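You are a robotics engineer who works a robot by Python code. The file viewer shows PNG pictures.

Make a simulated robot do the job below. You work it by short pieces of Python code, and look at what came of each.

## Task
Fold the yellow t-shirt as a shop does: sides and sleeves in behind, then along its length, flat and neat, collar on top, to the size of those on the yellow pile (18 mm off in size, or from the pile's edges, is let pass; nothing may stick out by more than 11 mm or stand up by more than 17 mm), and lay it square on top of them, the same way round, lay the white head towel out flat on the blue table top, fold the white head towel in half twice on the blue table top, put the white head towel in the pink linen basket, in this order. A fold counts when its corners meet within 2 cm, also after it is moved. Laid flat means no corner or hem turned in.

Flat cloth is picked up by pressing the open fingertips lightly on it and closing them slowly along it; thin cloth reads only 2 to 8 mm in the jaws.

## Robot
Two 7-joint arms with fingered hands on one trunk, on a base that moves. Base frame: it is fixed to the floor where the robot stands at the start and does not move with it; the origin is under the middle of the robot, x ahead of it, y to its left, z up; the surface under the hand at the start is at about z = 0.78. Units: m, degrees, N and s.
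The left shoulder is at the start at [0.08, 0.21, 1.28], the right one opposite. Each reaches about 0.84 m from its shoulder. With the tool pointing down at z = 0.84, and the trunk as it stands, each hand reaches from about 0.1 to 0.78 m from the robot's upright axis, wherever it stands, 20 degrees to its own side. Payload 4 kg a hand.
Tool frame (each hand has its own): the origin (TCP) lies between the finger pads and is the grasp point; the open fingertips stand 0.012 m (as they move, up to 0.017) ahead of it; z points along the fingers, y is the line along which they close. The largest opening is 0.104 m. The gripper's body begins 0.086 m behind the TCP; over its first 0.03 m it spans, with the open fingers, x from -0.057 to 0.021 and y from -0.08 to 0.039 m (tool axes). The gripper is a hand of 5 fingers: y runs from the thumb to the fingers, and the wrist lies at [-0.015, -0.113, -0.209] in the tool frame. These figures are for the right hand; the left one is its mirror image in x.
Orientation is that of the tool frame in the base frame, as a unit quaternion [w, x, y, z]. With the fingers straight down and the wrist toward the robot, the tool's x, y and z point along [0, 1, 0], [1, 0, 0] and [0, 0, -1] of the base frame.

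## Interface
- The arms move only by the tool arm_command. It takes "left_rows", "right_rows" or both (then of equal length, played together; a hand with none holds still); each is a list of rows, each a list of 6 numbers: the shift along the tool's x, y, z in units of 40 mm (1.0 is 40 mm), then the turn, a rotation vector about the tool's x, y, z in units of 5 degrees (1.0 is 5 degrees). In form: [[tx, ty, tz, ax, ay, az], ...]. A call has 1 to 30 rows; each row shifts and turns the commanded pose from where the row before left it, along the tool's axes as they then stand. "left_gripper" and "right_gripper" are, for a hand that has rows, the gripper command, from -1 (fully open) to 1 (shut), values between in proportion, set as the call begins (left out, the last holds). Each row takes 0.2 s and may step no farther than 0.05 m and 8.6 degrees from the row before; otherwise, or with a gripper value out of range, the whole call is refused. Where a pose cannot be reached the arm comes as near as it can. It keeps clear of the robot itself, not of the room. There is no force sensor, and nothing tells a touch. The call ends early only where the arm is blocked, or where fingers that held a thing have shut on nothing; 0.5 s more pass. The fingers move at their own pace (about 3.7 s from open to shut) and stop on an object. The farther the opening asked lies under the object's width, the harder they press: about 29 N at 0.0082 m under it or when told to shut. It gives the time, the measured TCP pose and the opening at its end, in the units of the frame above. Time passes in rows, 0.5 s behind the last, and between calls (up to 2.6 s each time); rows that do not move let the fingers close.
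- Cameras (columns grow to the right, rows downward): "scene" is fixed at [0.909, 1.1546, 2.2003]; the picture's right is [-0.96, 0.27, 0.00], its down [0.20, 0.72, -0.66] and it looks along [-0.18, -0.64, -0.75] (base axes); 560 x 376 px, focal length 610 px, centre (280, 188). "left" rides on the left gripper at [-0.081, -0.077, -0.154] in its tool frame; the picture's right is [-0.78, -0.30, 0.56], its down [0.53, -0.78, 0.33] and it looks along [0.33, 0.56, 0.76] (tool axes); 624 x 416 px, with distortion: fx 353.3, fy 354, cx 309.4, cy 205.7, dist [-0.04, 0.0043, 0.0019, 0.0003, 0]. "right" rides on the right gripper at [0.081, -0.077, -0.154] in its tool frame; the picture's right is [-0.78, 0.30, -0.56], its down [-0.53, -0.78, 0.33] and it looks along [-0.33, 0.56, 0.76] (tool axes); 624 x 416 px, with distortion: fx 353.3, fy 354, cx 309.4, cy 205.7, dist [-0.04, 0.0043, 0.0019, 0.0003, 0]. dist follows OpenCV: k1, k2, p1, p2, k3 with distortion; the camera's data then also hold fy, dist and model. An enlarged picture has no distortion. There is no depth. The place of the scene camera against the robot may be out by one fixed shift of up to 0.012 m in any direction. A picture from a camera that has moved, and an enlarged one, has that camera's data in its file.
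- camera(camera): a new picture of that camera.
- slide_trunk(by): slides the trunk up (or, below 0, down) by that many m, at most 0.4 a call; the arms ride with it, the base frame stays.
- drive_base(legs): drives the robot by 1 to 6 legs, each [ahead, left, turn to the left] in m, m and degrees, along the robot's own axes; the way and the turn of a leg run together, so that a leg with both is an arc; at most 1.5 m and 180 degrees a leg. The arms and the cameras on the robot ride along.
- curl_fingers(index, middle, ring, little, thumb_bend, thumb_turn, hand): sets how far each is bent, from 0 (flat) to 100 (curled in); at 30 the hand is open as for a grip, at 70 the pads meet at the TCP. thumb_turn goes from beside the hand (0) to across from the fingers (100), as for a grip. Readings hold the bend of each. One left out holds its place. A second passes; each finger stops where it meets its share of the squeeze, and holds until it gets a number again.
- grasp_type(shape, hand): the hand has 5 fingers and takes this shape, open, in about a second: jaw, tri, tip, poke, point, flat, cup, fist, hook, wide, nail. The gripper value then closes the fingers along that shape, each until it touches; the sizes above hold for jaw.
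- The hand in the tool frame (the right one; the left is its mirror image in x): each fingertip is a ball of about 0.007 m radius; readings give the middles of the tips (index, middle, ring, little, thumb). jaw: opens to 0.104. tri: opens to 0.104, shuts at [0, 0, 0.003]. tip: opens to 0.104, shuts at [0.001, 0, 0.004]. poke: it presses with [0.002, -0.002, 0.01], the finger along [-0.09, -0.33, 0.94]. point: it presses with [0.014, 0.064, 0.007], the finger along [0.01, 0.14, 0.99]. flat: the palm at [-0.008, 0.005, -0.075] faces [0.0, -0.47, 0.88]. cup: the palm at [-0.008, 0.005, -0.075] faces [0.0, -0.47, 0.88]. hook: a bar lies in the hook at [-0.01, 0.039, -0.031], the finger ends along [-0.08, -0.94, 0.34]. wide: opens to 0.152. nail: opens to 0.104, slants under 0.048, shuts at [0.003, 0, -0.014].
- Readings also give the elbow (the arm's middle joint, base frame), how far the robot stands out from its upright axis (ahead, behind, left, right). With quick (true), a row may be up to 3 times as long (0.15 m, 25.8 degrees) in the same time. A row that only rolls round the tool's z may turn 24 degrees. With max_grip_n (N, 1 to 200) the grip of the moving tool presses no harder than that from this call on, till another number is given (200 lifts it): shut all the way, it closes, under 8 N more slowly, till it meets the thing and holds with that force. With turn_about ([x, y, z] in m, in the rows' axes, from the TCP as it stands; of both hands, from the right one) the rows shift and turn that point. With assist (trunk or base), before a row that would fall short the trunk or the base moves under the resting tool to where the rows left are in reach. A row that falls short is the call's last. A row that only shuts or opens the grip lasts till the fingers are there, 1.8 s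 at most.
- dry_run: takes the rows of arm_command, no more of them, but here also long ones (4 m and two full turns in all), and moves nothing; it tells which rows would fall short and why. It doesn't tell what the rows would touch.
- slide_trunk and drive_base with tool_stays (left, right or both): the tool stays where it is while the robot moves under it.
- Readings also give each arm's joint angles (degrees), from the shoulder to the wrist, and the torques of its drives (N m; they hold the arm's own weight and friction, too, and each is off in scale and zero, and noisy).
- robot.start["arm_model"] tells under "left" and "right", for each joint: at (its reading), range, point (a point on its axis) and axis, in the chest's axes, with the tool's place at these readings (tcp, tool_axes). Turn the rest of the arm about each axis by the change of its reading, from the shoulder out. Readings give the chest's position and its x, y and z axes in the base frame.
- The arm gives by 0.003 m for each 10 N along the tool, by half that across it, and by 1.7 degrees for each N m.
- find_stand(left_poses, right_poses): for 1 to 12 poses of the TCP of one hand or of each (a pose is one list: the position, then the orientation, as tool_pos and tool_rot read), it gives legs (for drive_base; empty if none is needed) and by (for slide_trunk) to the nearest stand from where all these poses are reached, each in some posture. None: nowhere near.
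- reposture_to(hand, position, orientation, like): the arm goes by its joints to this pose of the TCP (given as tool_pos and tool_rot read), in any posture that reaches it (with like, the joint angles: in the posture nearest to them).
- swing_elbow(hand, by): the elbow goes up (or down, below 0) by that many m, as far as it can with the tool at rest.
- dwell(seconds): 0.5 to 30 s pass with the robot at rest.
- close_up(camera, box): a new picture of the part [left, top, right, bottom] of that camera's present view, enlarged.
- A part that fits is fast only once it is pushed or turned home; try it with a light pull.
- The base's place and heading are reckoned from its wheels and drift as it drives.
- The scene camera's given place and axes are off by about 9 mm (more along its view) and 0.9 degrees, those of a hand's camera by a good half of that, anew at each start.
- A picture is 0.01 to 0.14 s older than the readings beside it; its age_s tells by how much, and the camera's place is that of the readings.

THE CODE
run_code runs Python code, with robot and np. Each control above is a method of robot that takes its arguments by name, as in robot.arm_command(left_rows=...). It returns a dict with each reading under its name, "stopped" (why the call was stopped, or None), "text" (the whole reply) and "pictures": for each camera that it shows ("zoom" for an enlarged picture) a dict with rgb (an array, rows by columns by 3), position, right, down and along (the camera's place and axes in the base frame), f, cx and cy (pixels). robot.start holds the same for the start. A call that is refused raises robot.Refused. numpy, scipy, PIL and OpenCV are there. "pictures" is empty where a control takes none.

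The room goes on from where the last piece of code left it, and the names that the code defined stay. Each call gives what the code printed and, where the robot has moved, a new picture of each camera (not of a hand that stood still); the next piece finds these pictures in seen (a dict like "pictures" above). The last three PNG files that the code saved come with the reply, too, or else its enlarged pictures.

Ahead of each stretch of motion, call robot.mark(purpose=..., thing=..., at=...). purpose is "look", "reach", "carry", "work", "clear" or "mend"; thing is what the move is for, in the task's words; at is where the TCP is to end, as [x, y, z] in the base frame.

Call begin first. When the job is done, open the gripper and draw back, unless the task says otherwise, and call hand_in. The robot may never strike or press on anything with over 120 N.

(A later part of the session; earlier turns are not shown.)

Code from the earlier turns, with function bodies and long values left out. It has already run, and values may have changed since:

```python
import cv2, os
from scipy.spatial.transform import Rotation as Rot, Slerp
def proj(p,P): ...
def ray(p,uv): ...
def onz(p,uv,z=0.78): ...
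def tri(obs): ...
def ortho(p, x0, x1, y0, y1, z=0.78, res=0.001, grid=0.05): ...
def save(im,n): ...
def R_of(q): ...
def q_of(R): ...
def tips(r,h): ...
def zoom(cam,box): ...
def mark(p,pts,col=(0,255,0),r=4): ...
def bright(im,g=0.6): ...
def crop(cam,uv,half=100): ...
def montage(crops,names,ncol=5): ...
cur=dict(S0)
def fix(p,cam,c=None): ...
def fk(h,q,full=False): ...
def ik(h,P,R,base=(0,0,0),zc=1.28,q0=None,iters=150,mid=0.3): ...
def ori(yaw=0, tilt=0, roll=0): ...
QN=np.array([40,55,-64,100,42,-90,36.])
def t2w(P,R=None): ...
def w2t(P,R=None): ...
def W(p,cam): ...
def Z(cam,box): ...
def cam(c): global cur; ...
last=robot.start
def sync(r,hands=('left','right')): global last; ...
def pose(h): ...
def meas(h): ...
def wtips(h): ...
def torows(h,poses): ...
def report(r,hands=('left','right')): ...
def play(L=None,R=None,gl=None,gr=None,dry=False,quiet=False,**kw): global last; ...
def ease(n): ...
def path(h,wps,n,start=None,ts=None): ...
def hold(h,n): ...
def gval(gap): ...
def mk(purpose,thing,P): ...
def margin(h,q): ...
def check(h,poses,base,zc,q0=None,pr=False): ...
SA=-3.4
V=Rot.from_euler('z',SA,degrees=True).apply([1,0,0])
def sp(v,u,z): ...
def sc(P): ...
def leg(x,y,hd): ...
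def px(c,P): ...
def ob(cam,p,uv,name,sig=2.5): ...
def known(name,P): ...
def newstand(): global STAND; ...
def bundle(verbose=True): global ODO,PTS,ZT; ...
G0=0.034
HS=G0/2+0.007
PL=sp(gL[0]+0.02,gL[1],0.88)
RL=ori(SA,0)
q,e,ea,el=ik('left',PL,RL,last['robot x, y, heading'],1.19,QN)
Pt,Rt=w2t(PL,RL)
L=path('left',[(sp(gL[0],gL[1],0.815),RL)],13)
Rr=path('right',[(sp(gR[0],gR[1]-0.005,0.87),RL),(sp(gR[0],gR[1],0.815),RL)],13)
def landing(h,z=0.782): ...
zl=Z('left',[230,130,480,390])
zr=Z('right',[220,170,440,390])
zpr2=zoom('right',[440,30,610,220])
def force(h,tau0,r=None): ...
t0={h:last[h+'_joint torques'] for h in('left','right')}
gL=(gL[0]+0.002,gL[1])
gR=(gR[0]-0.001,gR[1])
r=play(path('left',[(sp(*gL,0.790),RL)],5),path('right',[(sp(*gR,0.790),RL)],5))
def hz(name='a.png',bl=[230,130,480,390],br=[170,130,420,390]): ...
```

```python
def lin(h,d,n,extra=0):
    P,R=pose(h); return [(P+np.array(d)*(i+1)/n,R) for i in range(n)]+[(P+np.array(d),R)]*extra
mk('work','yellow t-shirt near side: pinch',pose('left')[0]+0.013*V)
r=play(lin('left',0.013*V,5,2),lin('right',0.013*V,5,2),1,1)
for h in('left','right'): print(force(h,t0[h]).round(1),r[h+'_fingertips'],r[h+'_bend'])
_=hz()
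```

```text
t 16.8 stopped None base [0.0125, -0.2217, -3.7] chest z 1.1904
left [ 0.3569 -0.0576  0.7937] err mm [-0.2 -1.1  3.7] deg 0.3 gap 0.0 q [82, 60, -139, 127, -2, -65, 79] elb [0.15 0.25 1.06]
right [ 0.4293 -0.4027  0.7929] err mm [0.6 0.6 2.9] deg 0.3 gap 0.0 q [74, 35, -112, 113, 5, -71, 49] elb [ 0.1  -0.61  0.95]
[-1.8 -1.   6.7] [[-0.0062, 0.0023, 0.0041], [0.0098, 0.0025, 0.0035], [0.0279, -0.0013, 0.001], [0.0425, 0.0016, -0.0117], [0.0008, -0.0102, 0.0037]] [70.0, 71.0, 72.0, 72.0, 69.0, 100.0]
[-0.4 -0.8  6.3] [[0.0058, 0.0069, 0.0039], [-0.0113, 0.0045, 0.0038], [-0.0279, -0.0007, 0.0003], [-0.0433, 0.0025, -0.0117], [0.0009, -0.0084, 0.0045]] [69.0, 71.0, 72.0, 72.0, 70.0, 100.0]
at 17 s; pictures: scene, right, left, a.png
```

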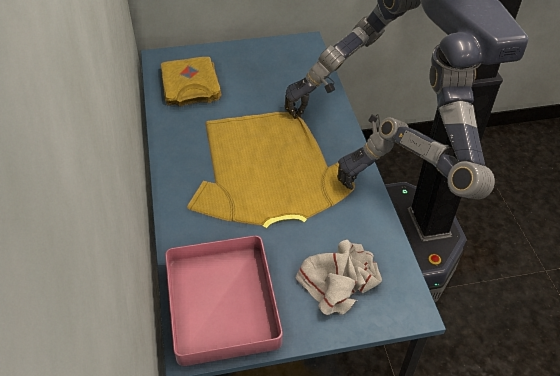

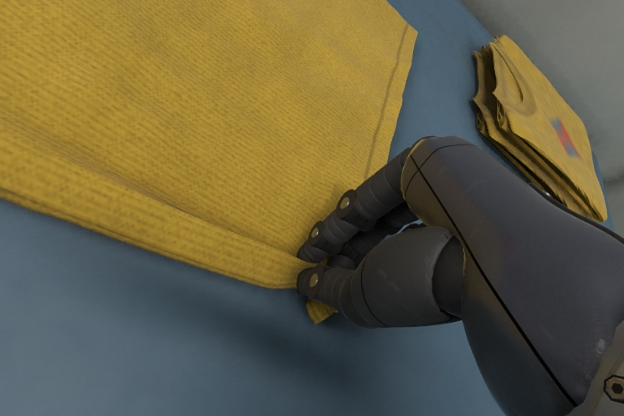

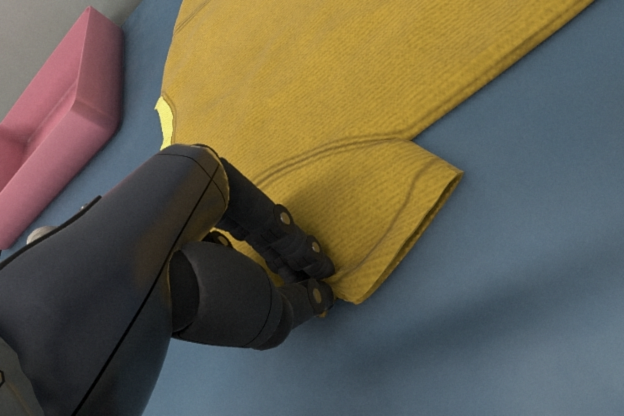

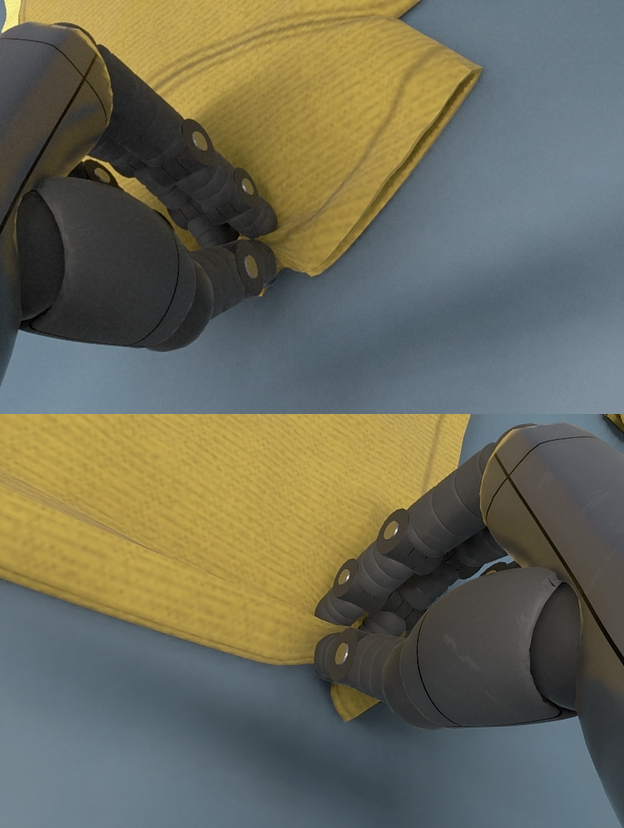

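```python
def smap(name='o.png',x0=0.25,x1=0.95,y0=-0.55,y1=0.15,z=0.785,res=0.0008,draw=None):
    c=proj(W(cur['scene'],'scene'),np.array([[x,y,z] for x in(x0,x1) for y in(y0,y1)]))
    box=[max(0,c[:,0].min()),max(0,c[:,1].min()),min(560,c[:,0].max()+1),min(376,c[:,1].max()+1)]
    p=Z('scene',box); im=ortho(p,x0,x1,y0,y1,z=z,res=res)
    for poly in draw or []:
        pts=np.array([[(y1-P[1])/res,(x1-P[0])/res] for P in poly]).round().astype(np.int32)
        cv2.polylines(im,[pts],False,(0,255,255),1)
    im=bright(im,0.8)
    if name: save(im,name)
    return im
print(sc(pose('left')[0]),sc(pose('right')[0]))
mk('work','yellow t-shirt near side: fold in',sp(0.04,0.372,0.80))
L=path('left',[(sp(-0.226,0.372,0.812),RL),(sp(-0.205,0.372,0.845),RL)],6)
Rr=path('right',[(sp(-0.141,0.03,0.802),RL),(sp(-0.136,0.03,0.812),RL)],6)
r=play(L,Rr)
_=hz()
_=smap(draw=[[sp(0,0,0),sp(0,0.5,0)],[sp(-0.0975,0,0),sp(-0.0975,0.5,0)],[sp(0.1825,0,0),sp(0.185,0.292,0)]])
```

```text
[-0.235  0.372] [-0.143  0.03 ]
t 18.6 stopped None base [0.0125, -0.2217, -3.7] chest z 1.1896
left [ 0.3869 -0.0579  0.8461] err mm [-0.2  0.4  1.1] deg 0.1 gap 0.0 q [76, 65, -124, 131, 14, -71, 73] elb [0.18 0.25 1.07]
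right [ 0.4357 -0.4032  0.8123] err mm [-0.   0.5  0.3] deg 0.3 gap 0.0 q [71, 35, -106, 114, 8, -75, 47] elb [ 0.11 -0.61  0.95]
at 19 s; pictures: scene, right, left, a.png, o.png
```

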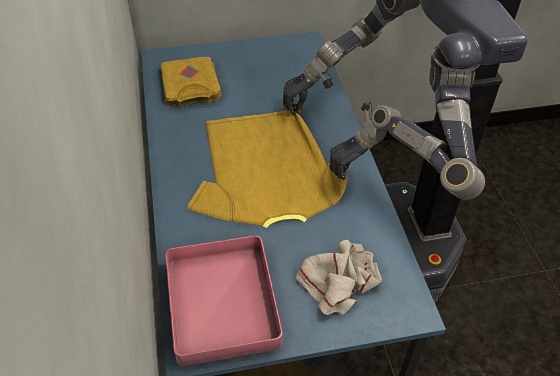

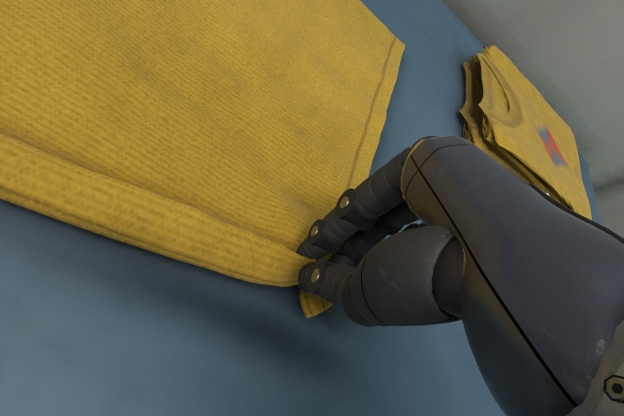

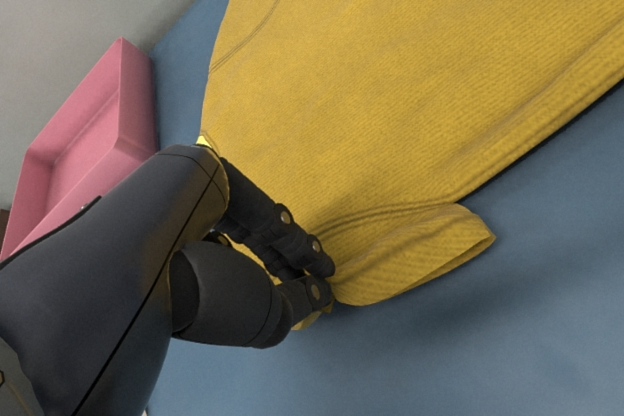

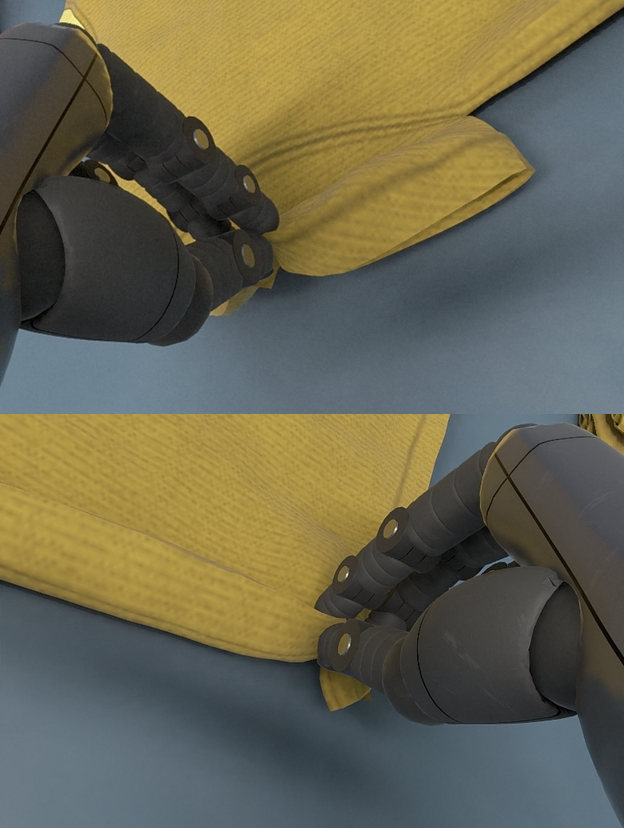

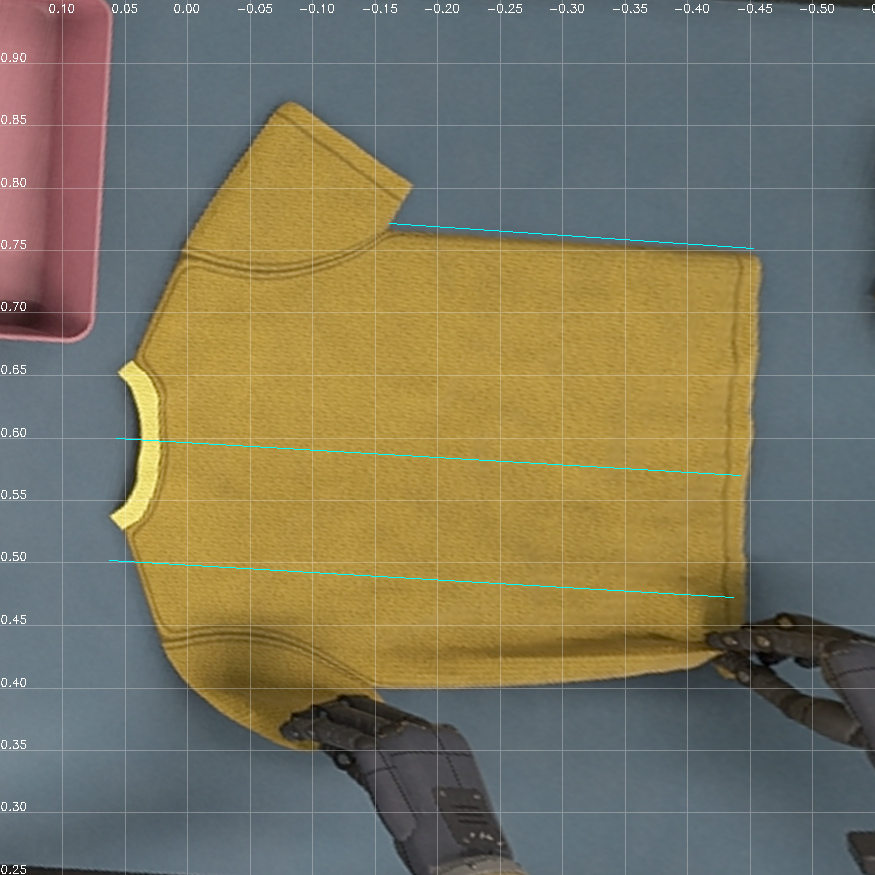

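```python
L=path('left',[(sp(-0.17,0.372,0.888),ori(SA,-4)),(sp(-0.105,0.372,0.915),ori(SA,-12)),(sp(-0.04,0.372,0.895),ori(SA,-20))],10,ts=[0,0.3,0.65,1])
Rr=path('right',[(sp(-0.124,0.029,0.826),ori(SA,-8)),(sp(-0.101,0.028,0.835),ori(SA,-22)),(sp(-0.08,0.028,0.828),ori(SA,-35))],10,ts=[0,0.3,0.65,1])
L2_=path('left',[(sp(0.005,0.372,0.85),ori(SA,-25)),(sp(0.03,0.372,0.805),ori(SA,-27))],6,start=L[-1])
R2_=path('right',[(sp(-0.068,0.028,0.816),ori(SA,-42)),(sp(-0.063,0.028,0.805),ori(SA,-45))],6,start=Rr[-1])
play(L+L2_,Rr+R2_,dry=True)
r=play(L,Rr)
_=hz()
_=smap(draw=[[sp(-0.005,0,0),sp(-0.005,0.5,0)],[sp(-0.1025,0,0),sp(-0.1025,0.5,0)],[sp(0.1775,0,0),sp(0.18,0.292,0)]])
```

```text
every row is in reach
left fingertips at the last pose, as now bent (base frame): [[0.621, -0.076, 0.802], [0.62, -0.059, 0.803], [0.621, -0.042, 0.806], [0.63, -0.028, 0.816], [0.612, -0.069, 0.808]]
right fingertips at the last pose, as now bent (base frame): [[0.51, -0.399, 0.796], [0.507, -0.417, 0.799], [0.506, -0.434, 0.805], [0.515, -0.449, 0.812], [0.503, -0.405, 0.806]]
t 24.6 stopped None base [0.0125, -0.2217, -3.7] chest z 1.1893
left [ 0.5518 -0.0685  0.8961] err mm [-0.  -0.4  1.1] deg 0.3 gap 0.0 q [43, 78, -88, 87, 66, -78, 44] elb [0.32 0.18 1.12]
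right [ 0.4918 -0.4086  0.8284] err mm [0.3 0.5 0.4] deg 0.2 gap 0.0 q [31, 54, -68, 76, 48, -97, 34] elb [ 0.27 -0.59  1.01]
at 25 s; pictures: scene, right, left, a.png, o.png
```

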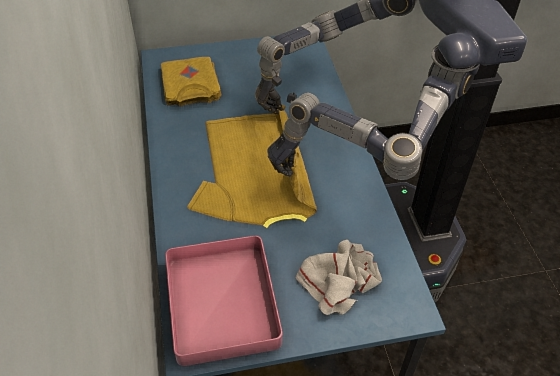

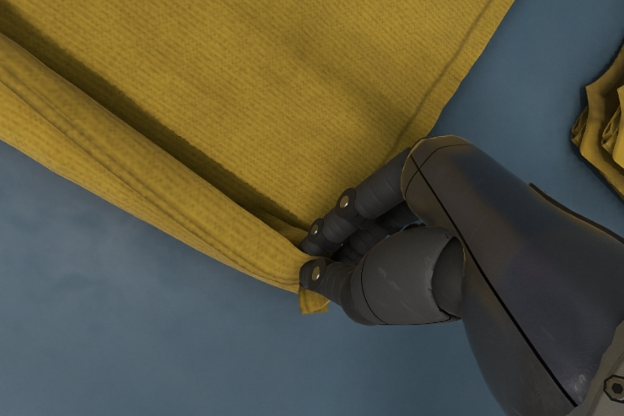

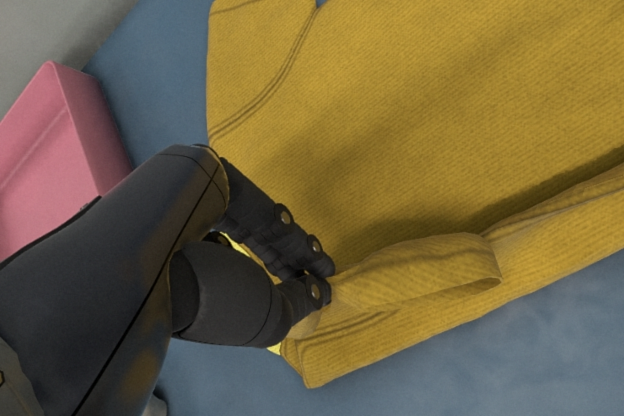

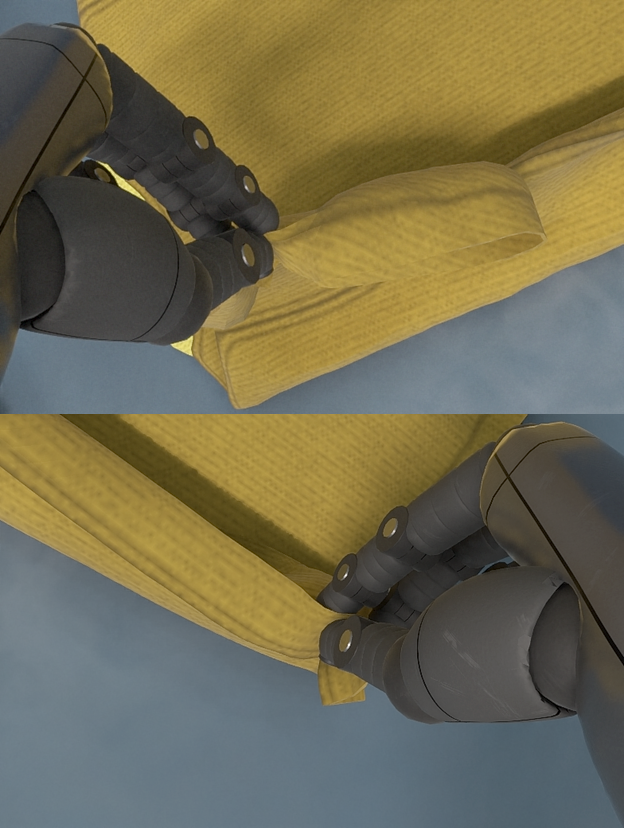

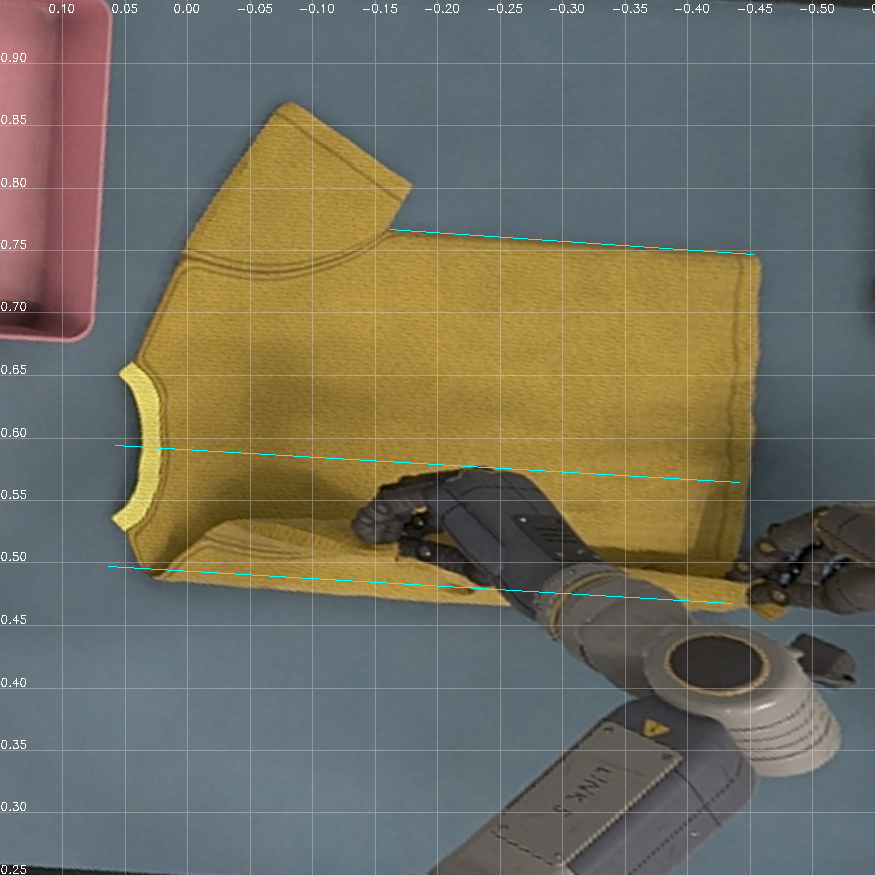

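```python
L=path('left',[(sp(0.005,0.372,0.85),ori(SA,-25)),(sp(0.033,0.372,0.808),ori(SA,-27))],6)
Rr=path('right',[(sp(-0.066,0.028,0.818),ori(SA,-44)),(sp(-0.060,0.028,0.808),ori(SA,-50))],6)
r=play(L,Rr)
_=hz(bl=[200,130,624,416],br=[60,130,420,390])
GUIDE=[[sp(-0.005,0,0),sp(-0.005,0.5,0)],[sp(-0.1025,0,0),sp(-0.1025,0.5,0)],[sp(0.1775,0,0),sp(0.18,0.292,0)]]
_=smap(draw=GUIDE)
```

```text
t 28.4 stopped None base [0.0125, -0.2217, -3.7] chest z 1.1902
left [ 0.6246 -0.0731  0.8094] err mm [-0.1 -0.7  1.4] deg 0.1 gap 0.0 q [25, 72, -87, 50, 70, -71, 27] elb [0.36 0.11 1.1 ]
right [ 0.5114 -0.41    0.8085] err mm [-0.1  0.3  0.5] deg 0.1 gap 0.0 q [17, 61, -64, 47, 57, -98, 24] elb [ 0.32 -0.54  1.04]
at 29 s; pictures: scene, right, left, a.png, o.png
```

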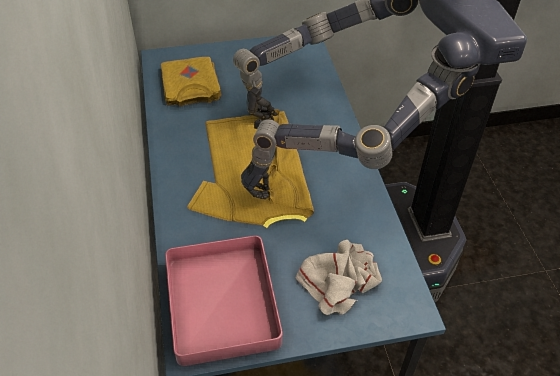

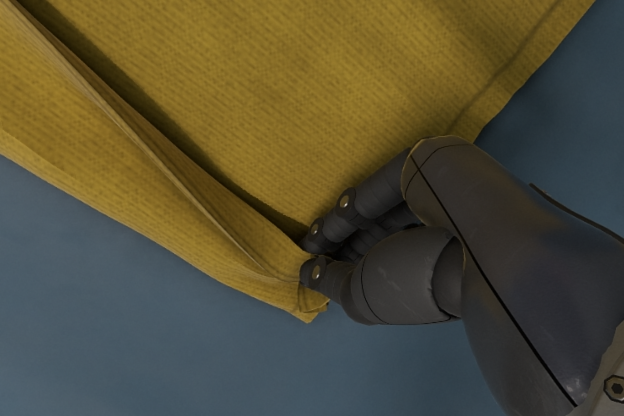

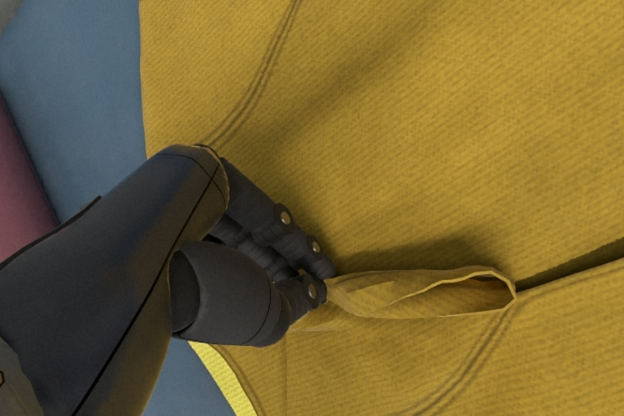

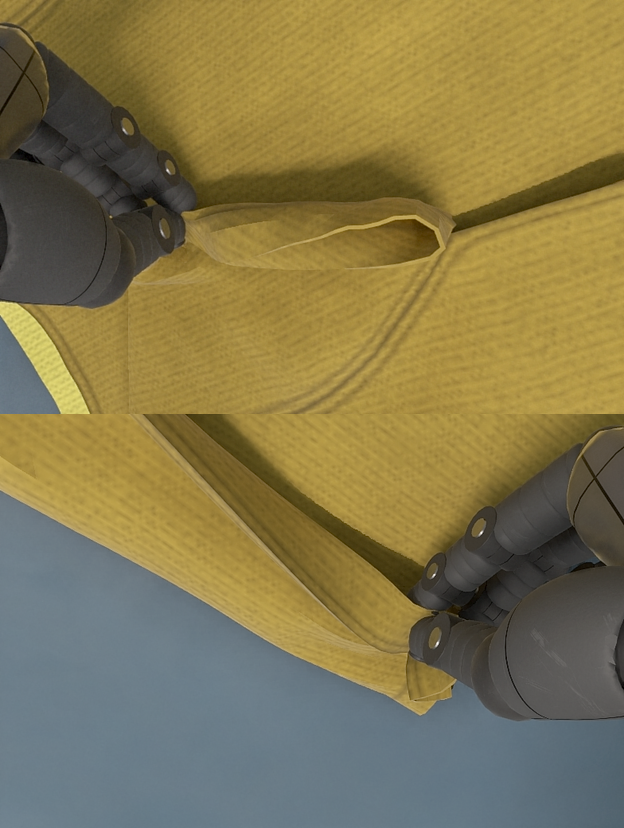

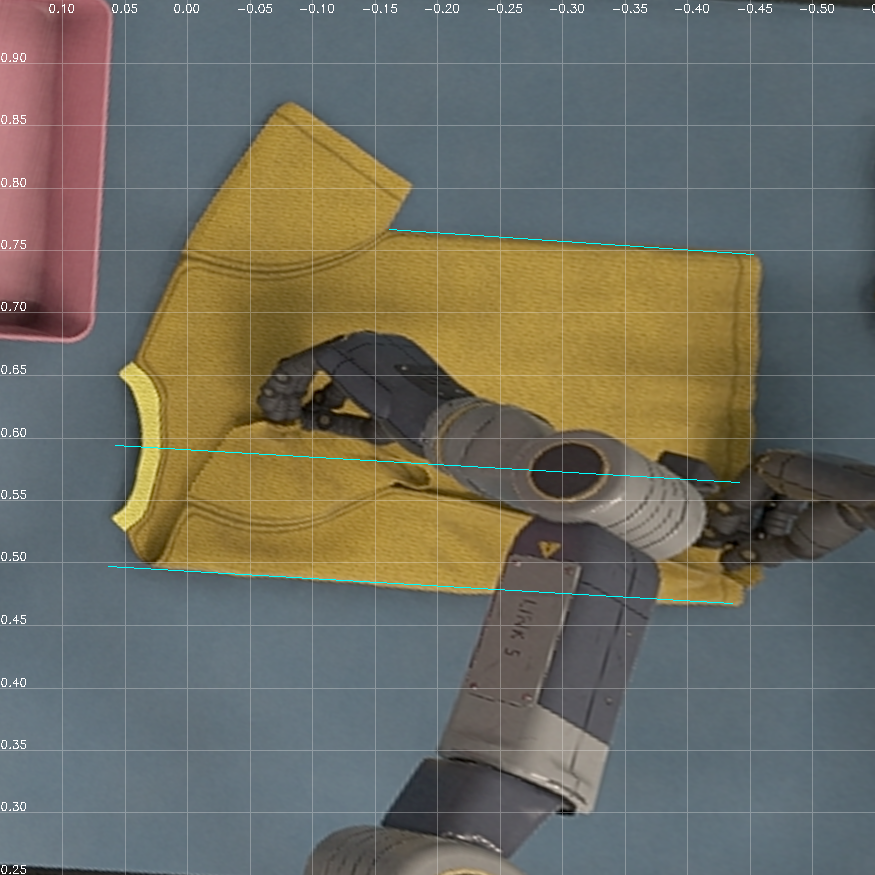

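```python
mk('clear','yellow t-shirt near side',sp(0.09,0.372,0.88))
def rel(h,dv,z1,z2,tilt2,n=8):
    P,R=pose(h); y=R.apply([0,1,0]); P1=P-0.009*y
    a=[(P-0.009*y*k/3,R) for k in(1,2,3)]
    P2=P1+dv*V; P2[2]+=z1; P3=P2+0.012*V; P3[2]=z2
    return a+path(h,[(P2,R*Rot.from_euler('x',-8,degrees=True)),(P3,ori(SA,tilt2))],n,start=(P1,R),ts=[0,0.5,1])
L=rel('left',0.045,0.006,0.88,-8,10); Rr=rel('right',0.05,0.004,0.88,-15,10)
play(L,Rr,dry=True)
r=play(L,Rr,gval(0.022),gval(0.022))
_=hz(bl=[200,130,624,416],br=[0,130,420,416])
_=smap(draw=GUIDE)
```

```text
every row is in reach
left fingertips at the last pose, as now bent (base frame): [[0.673, -0.078, 0.878], [0.673, -0.059, 0.878], [0.673, -0.045, 0.881], [0.678, -0.03, 0.894], [0.666, -0.07, 0.881]]
right fingertips at the last pose, as now bent (base frame): [[0.574, -0.403, 0.872], [0.569, -0.421, 0.875], [0.565, -0.438, 0.88], [0.569, -0.452, 0.891], [0.565, -0.407, 0.878]]
t 32.2 stopped None base [0.0125, -0.2217, -3.7] chest z 1.1899
left [ 0.6735 -0.0763  0.8819] err mm [-0.1 -1.   1.9] deg 0.5 gap 0.022 q [32, 77, -88, 64, 60, -62, 37] elb [0.36 0.14 1.12]
right [ 0.5678 -0.4135  0.8799] err mm [ 0.2  0.1 -0.1] deg 0.3 gap 0.0225 q [32, 60, -68, 80, 42, -86, 37] elb [ 0.28 -0.6   1.03]
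at 32 s; pictures: scene, right, left, a.png, o.png
```

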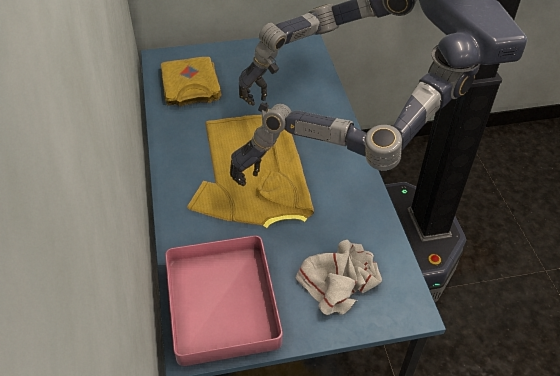

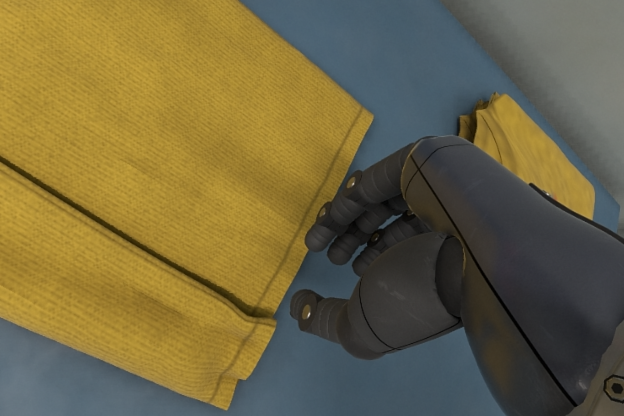

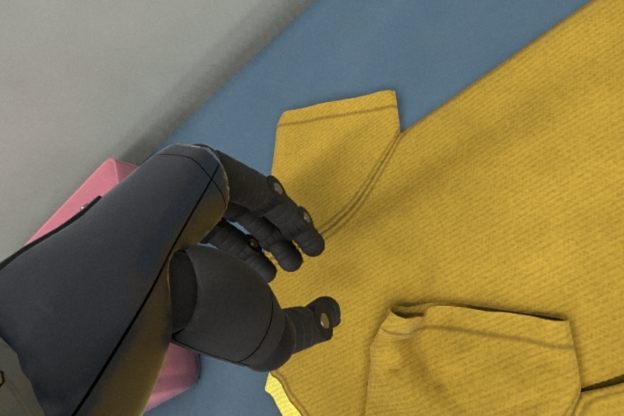

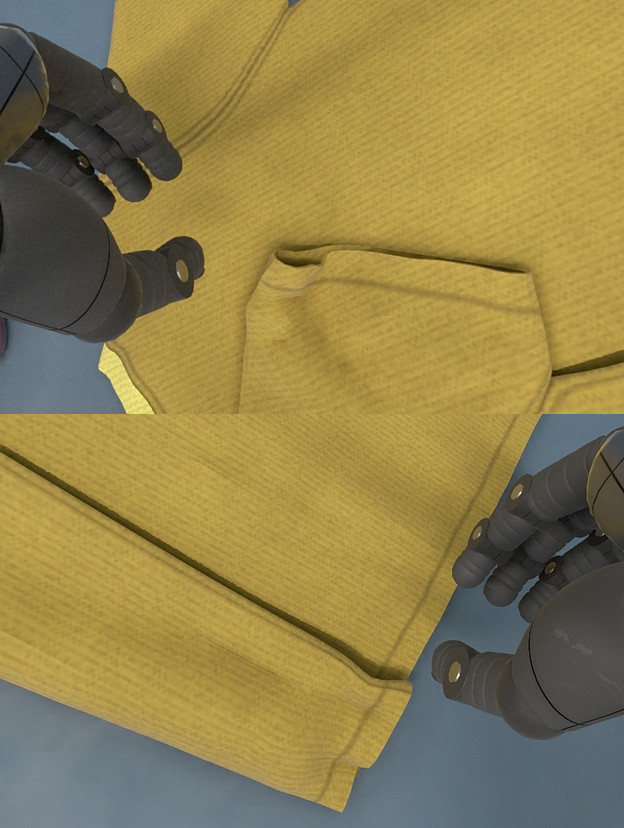

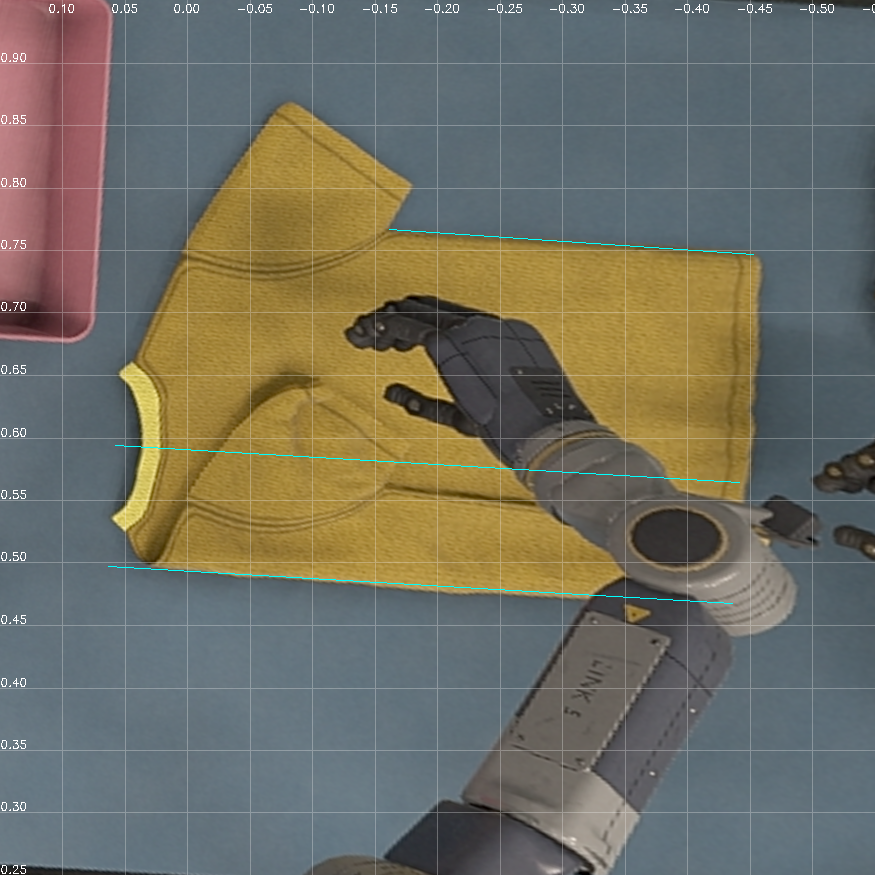

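```python
za=Z('scene',[230,150,330,230]); zb=Z('left',[350,280,470,380]); zc=Z('right',[180,280,320,416])
save(np.vstack([bright(zb['rgb'],0.9),bright(zc['rgb'],0.9)]),'a.png'); save(cv2.resize(bright(za['rgb'],0.9),None,fx=1.6,fy=1.6,interpolation=cv2.INTER_CUBIC),'b.png')
```

```text
at 32 s; pictures: a.png, b.png
```

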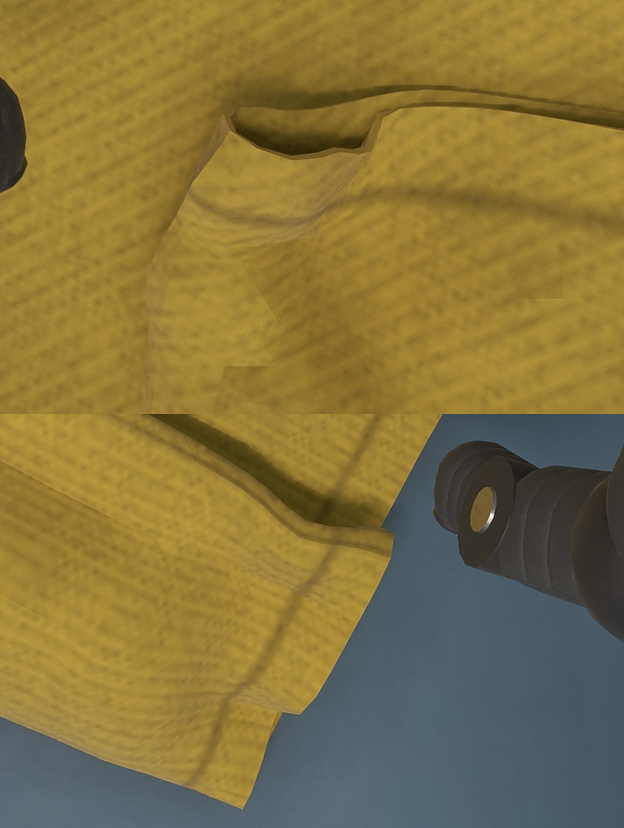

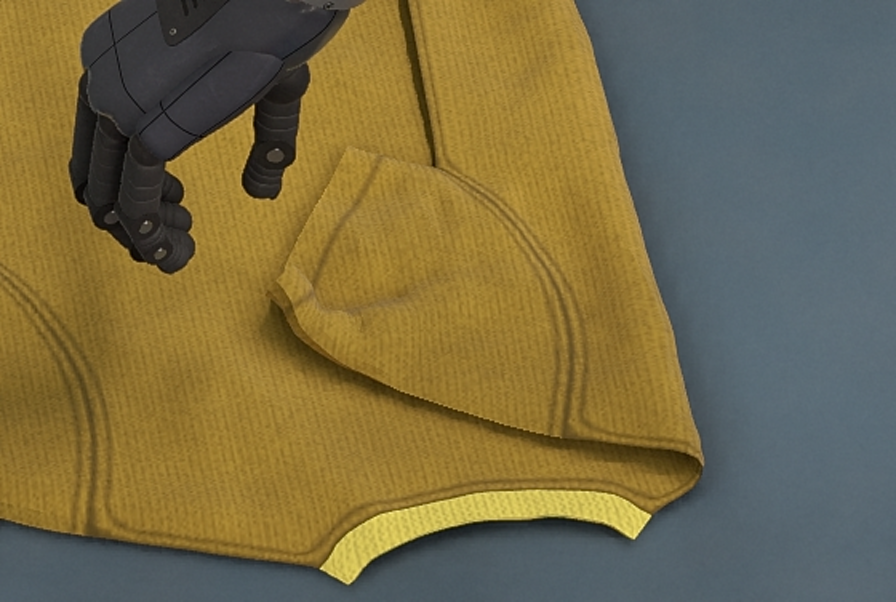

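```python
for n,a_,b_ in[('tip',(230,113),(270,293)),]:
    X,e=tri([(zb,a_),(za,np.array(b_)/1.6)]); print(n,X.round(4),sc(X).round(4),np.round(e,4))
zl=cam('left')
for n,a_,b_ in[('slvb',(570,321),(348,148)),('pit',(580,390),(437,166))]:
    X,e=tri([(zl,a_),(za,np.array(b_)/1.6)]); print(n,X.round(4),sc(X).round(4),np.round(e,4))
print(sc(onz(za,np.array((348,584))/1.6,0.783)),sc(onz(za,np.array((637,540))/1.6,0.783)),sc(onz(za,np.array((703,465))/1.6,0.787)))
zr=cam('right')
for uv,z in[((227,410),0.786),((0,318),0.786),((100,357),0.786),((374,116),0.783),((276,321),0.795)]: print(uv,sc(onz(zr,uv,z)).round(4))
```

```text
tip [ 0.6504 -0.0844  0.8061] [0.0594 0.3616] [0.0006 0.0006]
slvb [ 0.5955 -0.1695  0.7925] [0.0096 0.2734] [0.0005 0.0005]
pit [ 0.5624 -0.1511  0.7909] [-0.0246  0.2897] [0.0009 0.0009]
[0.05175069 0.49996978] [-0.06559722  0.49975939] [-0.09956385  0.46994291]
(227, 410) [-0.1022 -0.0002]
(0, 318) [-0.1038  0.153 ]
(100, 357) [-0.1019  0.0935]
(374, 116) [ 0.1787 -0.0029]
(276, 321) [-0.0333  0.0001]
at 32 s; pictures: none, as the robot has not moved
```

```python
FL=[(sp(0.244,0.37,0.79),ori(SA,0)),(sp(0.09,0.37,0.915),ori(SA,20)),(sp(-0.04,0.37,0.815),ori(SA,35)),(sp(-0.09,0.37,0.82),ori(SA,25))]
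FR=[(sp(0.15,0.03,0.79),ori(SA,0)),(sp(0.09,0.03,0.835),ori(SA,20)),(sp(0.05,0.03,0.81),ori(SA,42)),(sp(0.0,0.03,0.81),ori(SA,35))]
for by in(-0.22,-0.28):
  for bx in(0.06,0.08,0.10,0.12):
    for zc in(1.19,1.13):
        print(by,bx,zc,check('left',FL,(bx,by,SA),zc),check('right',FR,(bx,by,SA),zc))
check('left',FL,(0.09,-0.25,SA),1.19,pr=True); check('right',FR,(0.09,-0.25,SA),1.19,pr=True)
```

```text
-0.22 0.06 1.19 (1, 4, np.float64(0.038)) (48, 4, np.float64(0.0))
-0.22 0.06 1.13 (12, 4, np.float64(0.0)) (30, 1, np.float64(0.0))
-0.22 0.08 1.19 (5, 3, np.float64(0.0)) (45, 4, np.float64(0.0))
-0.22 0.08 1.13 (13, 3, np.float64(0.0)) (25, 3, np.float64(0.0))
-0.22 0.1 1.19 (1, 3, np.float64(0.005)) (14, 3, np.float64(0.0))
-0.22 0.1 1.13 (8, 3, np.float64(0.0)) (19, 3, np.float64(0.0))
-0.22 0.12 1.19 (1, 3, np.float64(0.042)) (9, 3, np.float64(0.0))
-0.22 0.12 1.13 (2, 3, np.float64(0.0)) (14, 3, np.float64(0.0))
-0.28 0.06 1.19 (1, 4, np.float64(0.028)) (50, 4, np.float64(0.0))
-0.28 0.06 1.13 (15, 4, np.float64(0.0)) (37, 3, np.float64(0.0))
-0.28 0.08 1.19 (5, 3, np.float64(0.0)) (23, 3, np.float64(0.0))
-0.28 0.08 1.13 (11, 3, np.float64(0.0)) (30, 3, np.float64(0.0))
-0.28 0.1 1.19 (1, 3, np.float64(0.004)) (18, 3, np.float64(0.0))
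-0.28 0.1 1.13 (6, 3, np.float64(0.0)) (24, 3, np.float64(0.0))
-0.28 0.12 1.19 (24, 4, np.float64(0.0)) (13, 3, np.float64(0.0))
-0.28 0.12 1.13 (2, 3, np.float64(0.0)) (19, 3, np.float64(0.0))
   left [ 0.835 -0.087  0.79 ] [ 13.  63. -59.  26.  43. -42.  14.] 0.0 [0.44 0.02 1.05]
   left [ 0.681 -0.078  0.915] [ 53.  37. -70. 102.  10. -61.  30.] 0.0 [0.28 0.1  0.95]
   left [ 0.552 -0.07   0.815] [  87.   52. -142.  110.  -52.  -50.  104.] 0.0 [0.19 0.2  1.02]
   left [ 0.502 -0.067  0.82 ] [  91.   57. -145.  120.  -38.  -53.   93.] 0.0 [0.18 0.22 1.04]
   right [ 0.721 -0.421  0.79 ] [ 24.  50. -67.  62.  24. -58.  38.] 0.0 [ 0.35 -0.58  0.99]
   right [ 0.661 -0.417  0.835] [ 44.  28. -75.  93.  -8. -54.  43.] 0.0 [ 0.24 -0.58  0.92]
   right [ 0.621 -0.415  0.81 ] [  71.   30. -119.   92.  -60.  -44.   96.] 0.0 [ 0.18 -0.62  0.94]
   right [ 0.571 -0.412  0.81 ] [  70.   40. -129.  102.  -46.  -56.   94.] 0.0 [ 0.2  -0.66  0.97]
at 32 s; pictures: none, as the robot has not moved
```

```python
gL=(0.268-HS,0.370); gR=(0.176-HS,0.028)
mk('reach','yellow t-shirt far sleeve and hem',sp(*gL,0.815))
r=robot.drive_base(legs=[leg(0.10,-0.235,-3.6)]); sync(r); newstand()
L=path('left',[(sp(gL[0]-0.01,gL[1],0.85),RL),(sp(*gL,0.815),RL)],6)
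Rr=path('right',[(sp(gR[0]-0.01,gR[1],0.85),RL),(sp(*gR,0.815),RL)],6)
play(L,Rr,dry=True)
r=play(L,Rr,gval(G0),gval(G0))
zl=Z('left',[230,130,480,390]); zr=Z('right',[220,170,440,390])
save(np.vstack([bright(mark(zl,landing('left')),0.75),bright(mark(zr,landing('right')),0.75)]),'a.png')
t0={h:last[h+'_joint torques'] for h in('left','right')}
```

```text
every row is in reach
left fingertips at the last pose, as now bent (base frame): [[0.851, -0.09, 0.811], [0.852, -0.073, 0.811], [0.853, -0.056, 0.815], [0.856, -0.041, 0.827], [0.815, -0.082, 0.812]]
right fingertips at the last pose, as now bent (base frame): [[0.741, -0.414, 0.811], [0.74, -0.431, 0.811], [0.739, -0.447, 0.814], [0.741, -0.462, 0.827], [0.703, -0.417, 0.812]]
t 35.7 stopped None base [0.0982, -0.2306, -3.2] chest z 1.1902
left [ 0.835  -0.0869  0.815 ] err mm [-0.2  0.   0. ] deg 0.3 gap 0.0335 q [20, 71, -87, 38, 58, -43, 29] elb [0.46 0.07 1.09]
right [ 0.7227 -0.4225  0.8146] err mm [-0.4  0.4 -0.4] deg 0.2 gap 0.0338 q [30, 53, -72, 70, 27, -61, 39] elb [ 0.35 -0.59  1.  ]
at 36 s; pictures: scene, right, left, a.png
```

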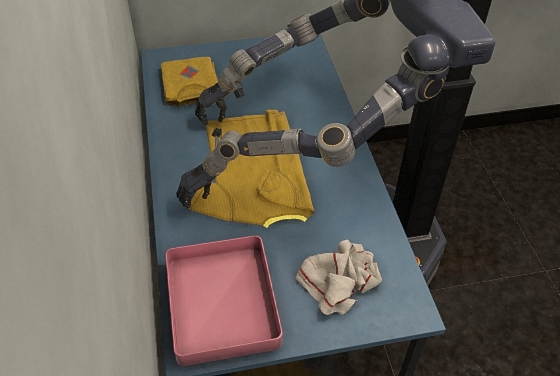

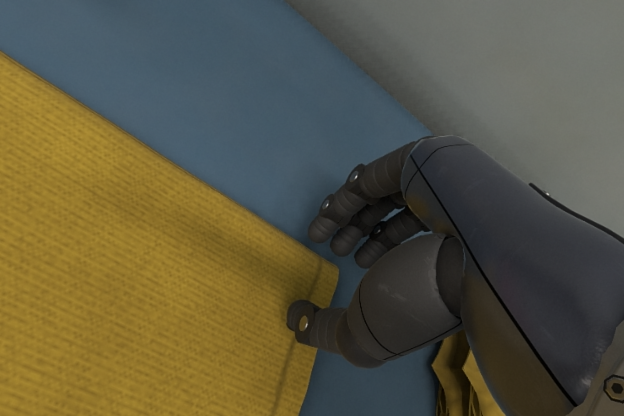

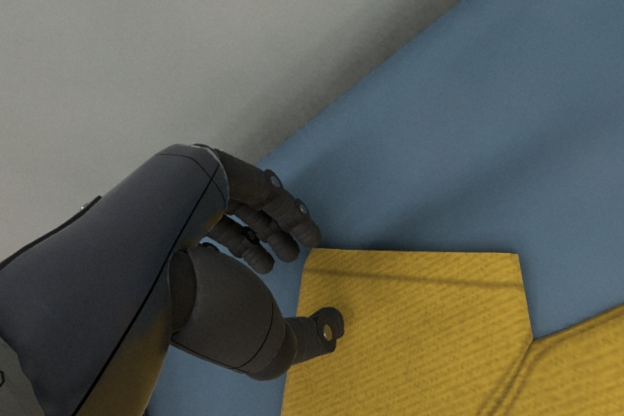

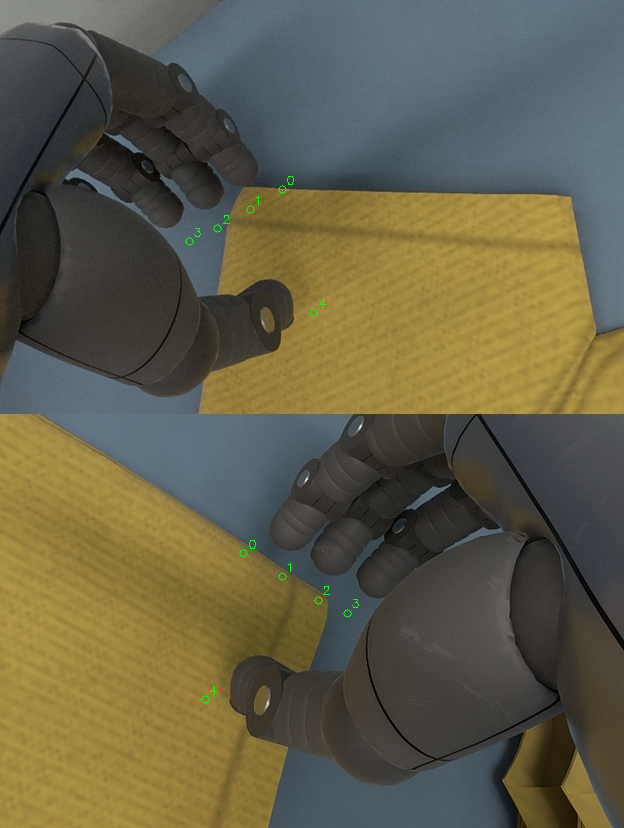

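```python
r=play(path('left',[(sp(*gL,0.7905),RL)],4),path('right',[(sp(*gR,0.790),RL)],4))
for h in('left','right'): print(force(h,t0[h]).round(1))
def pinch(h,d):
    P,R=pose(h); return [(P+np.array(d)*k,R) for k in(0.4,0.72,0.92,1,1,1)]
mk('work','yellow t-shirt far side: pinch',pose('left')[0]-0.014*V)
r=play(pinch('left',-0.014*V),pinch('right',-0.014*V),1,1)
for h in('left','right'): print(force(h,t0[h]).round(1),r[h+'_fingertips'],r[h+'_bend'])
_=hz()
_=smap(draw=GUIDE)
```

```text
t 37.0 stopped None base [0.0983, -0.2306, -3.2] chest z 1.1904
left [ 0.8354 -0.0869  0.7929] err mm [0.2 0.  2.4] deg 0.2 gap 0.0338 q [18, 68, -86, 34, 58, -40, 28] elb [0.46 0.06 1.08]
right [ 0.7236 -0.4227  0.7932] err mm [0.5 0.2 3.2] deg 0.1 gap 0.0344 q [29, 51, -72, 67, 26, -58, 39] elb [ 0.35 -0.58  1.  ]
[-2.3  0.6  5.7]
[-1.9 -0.6  7.3]
t 38.7 stopped None base [0.0982, -0.2306, -3.2] chest z 1.1903
left [ 0.822  -0.0868  0.7941] err mm [ 0.8 -0.7  3.6] deg 0.3 gap 0.0 q [21, 68, -88, 40, 54, -41, 32] elb [0.45 0.08 1.08]
right [ 0.7102 -0.4216  0.7938] err mm [1.1 0.5 3.8] deg 0.4 gap 0.0 q [31, 49, -73, 71, 24, -59, 39] elb [ 0.34 -0.59  0.99]
[-1.5  0.   7.7] [[-0.0061, 0.0038, 0.0048], [0.0105, 0.0033, 0.0054], [0.028, -0.0007, -0.0001], [0.0416, 0.0014, -0.0119], [0.0009, -0.0099, 0.0052]] [70.0, 71.0, 72.0, 72.0, 70.0, 100.0]
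[ 0.3 -0.2  8.1] [[0.0056, 0.0034, 0.0033], [-0.0118, 0.0029, 0.0041], [-0.0267, 0.0004, 0.0], [-0.0434, 0.0029, -0.0127], [-0.0004, -0.0121, 0.0025]] [69.0, 71.0, 72.0, 72.0, 69.0, 100.0]
at 39 s; pictures: scene, right, left, a.png, o.png
```

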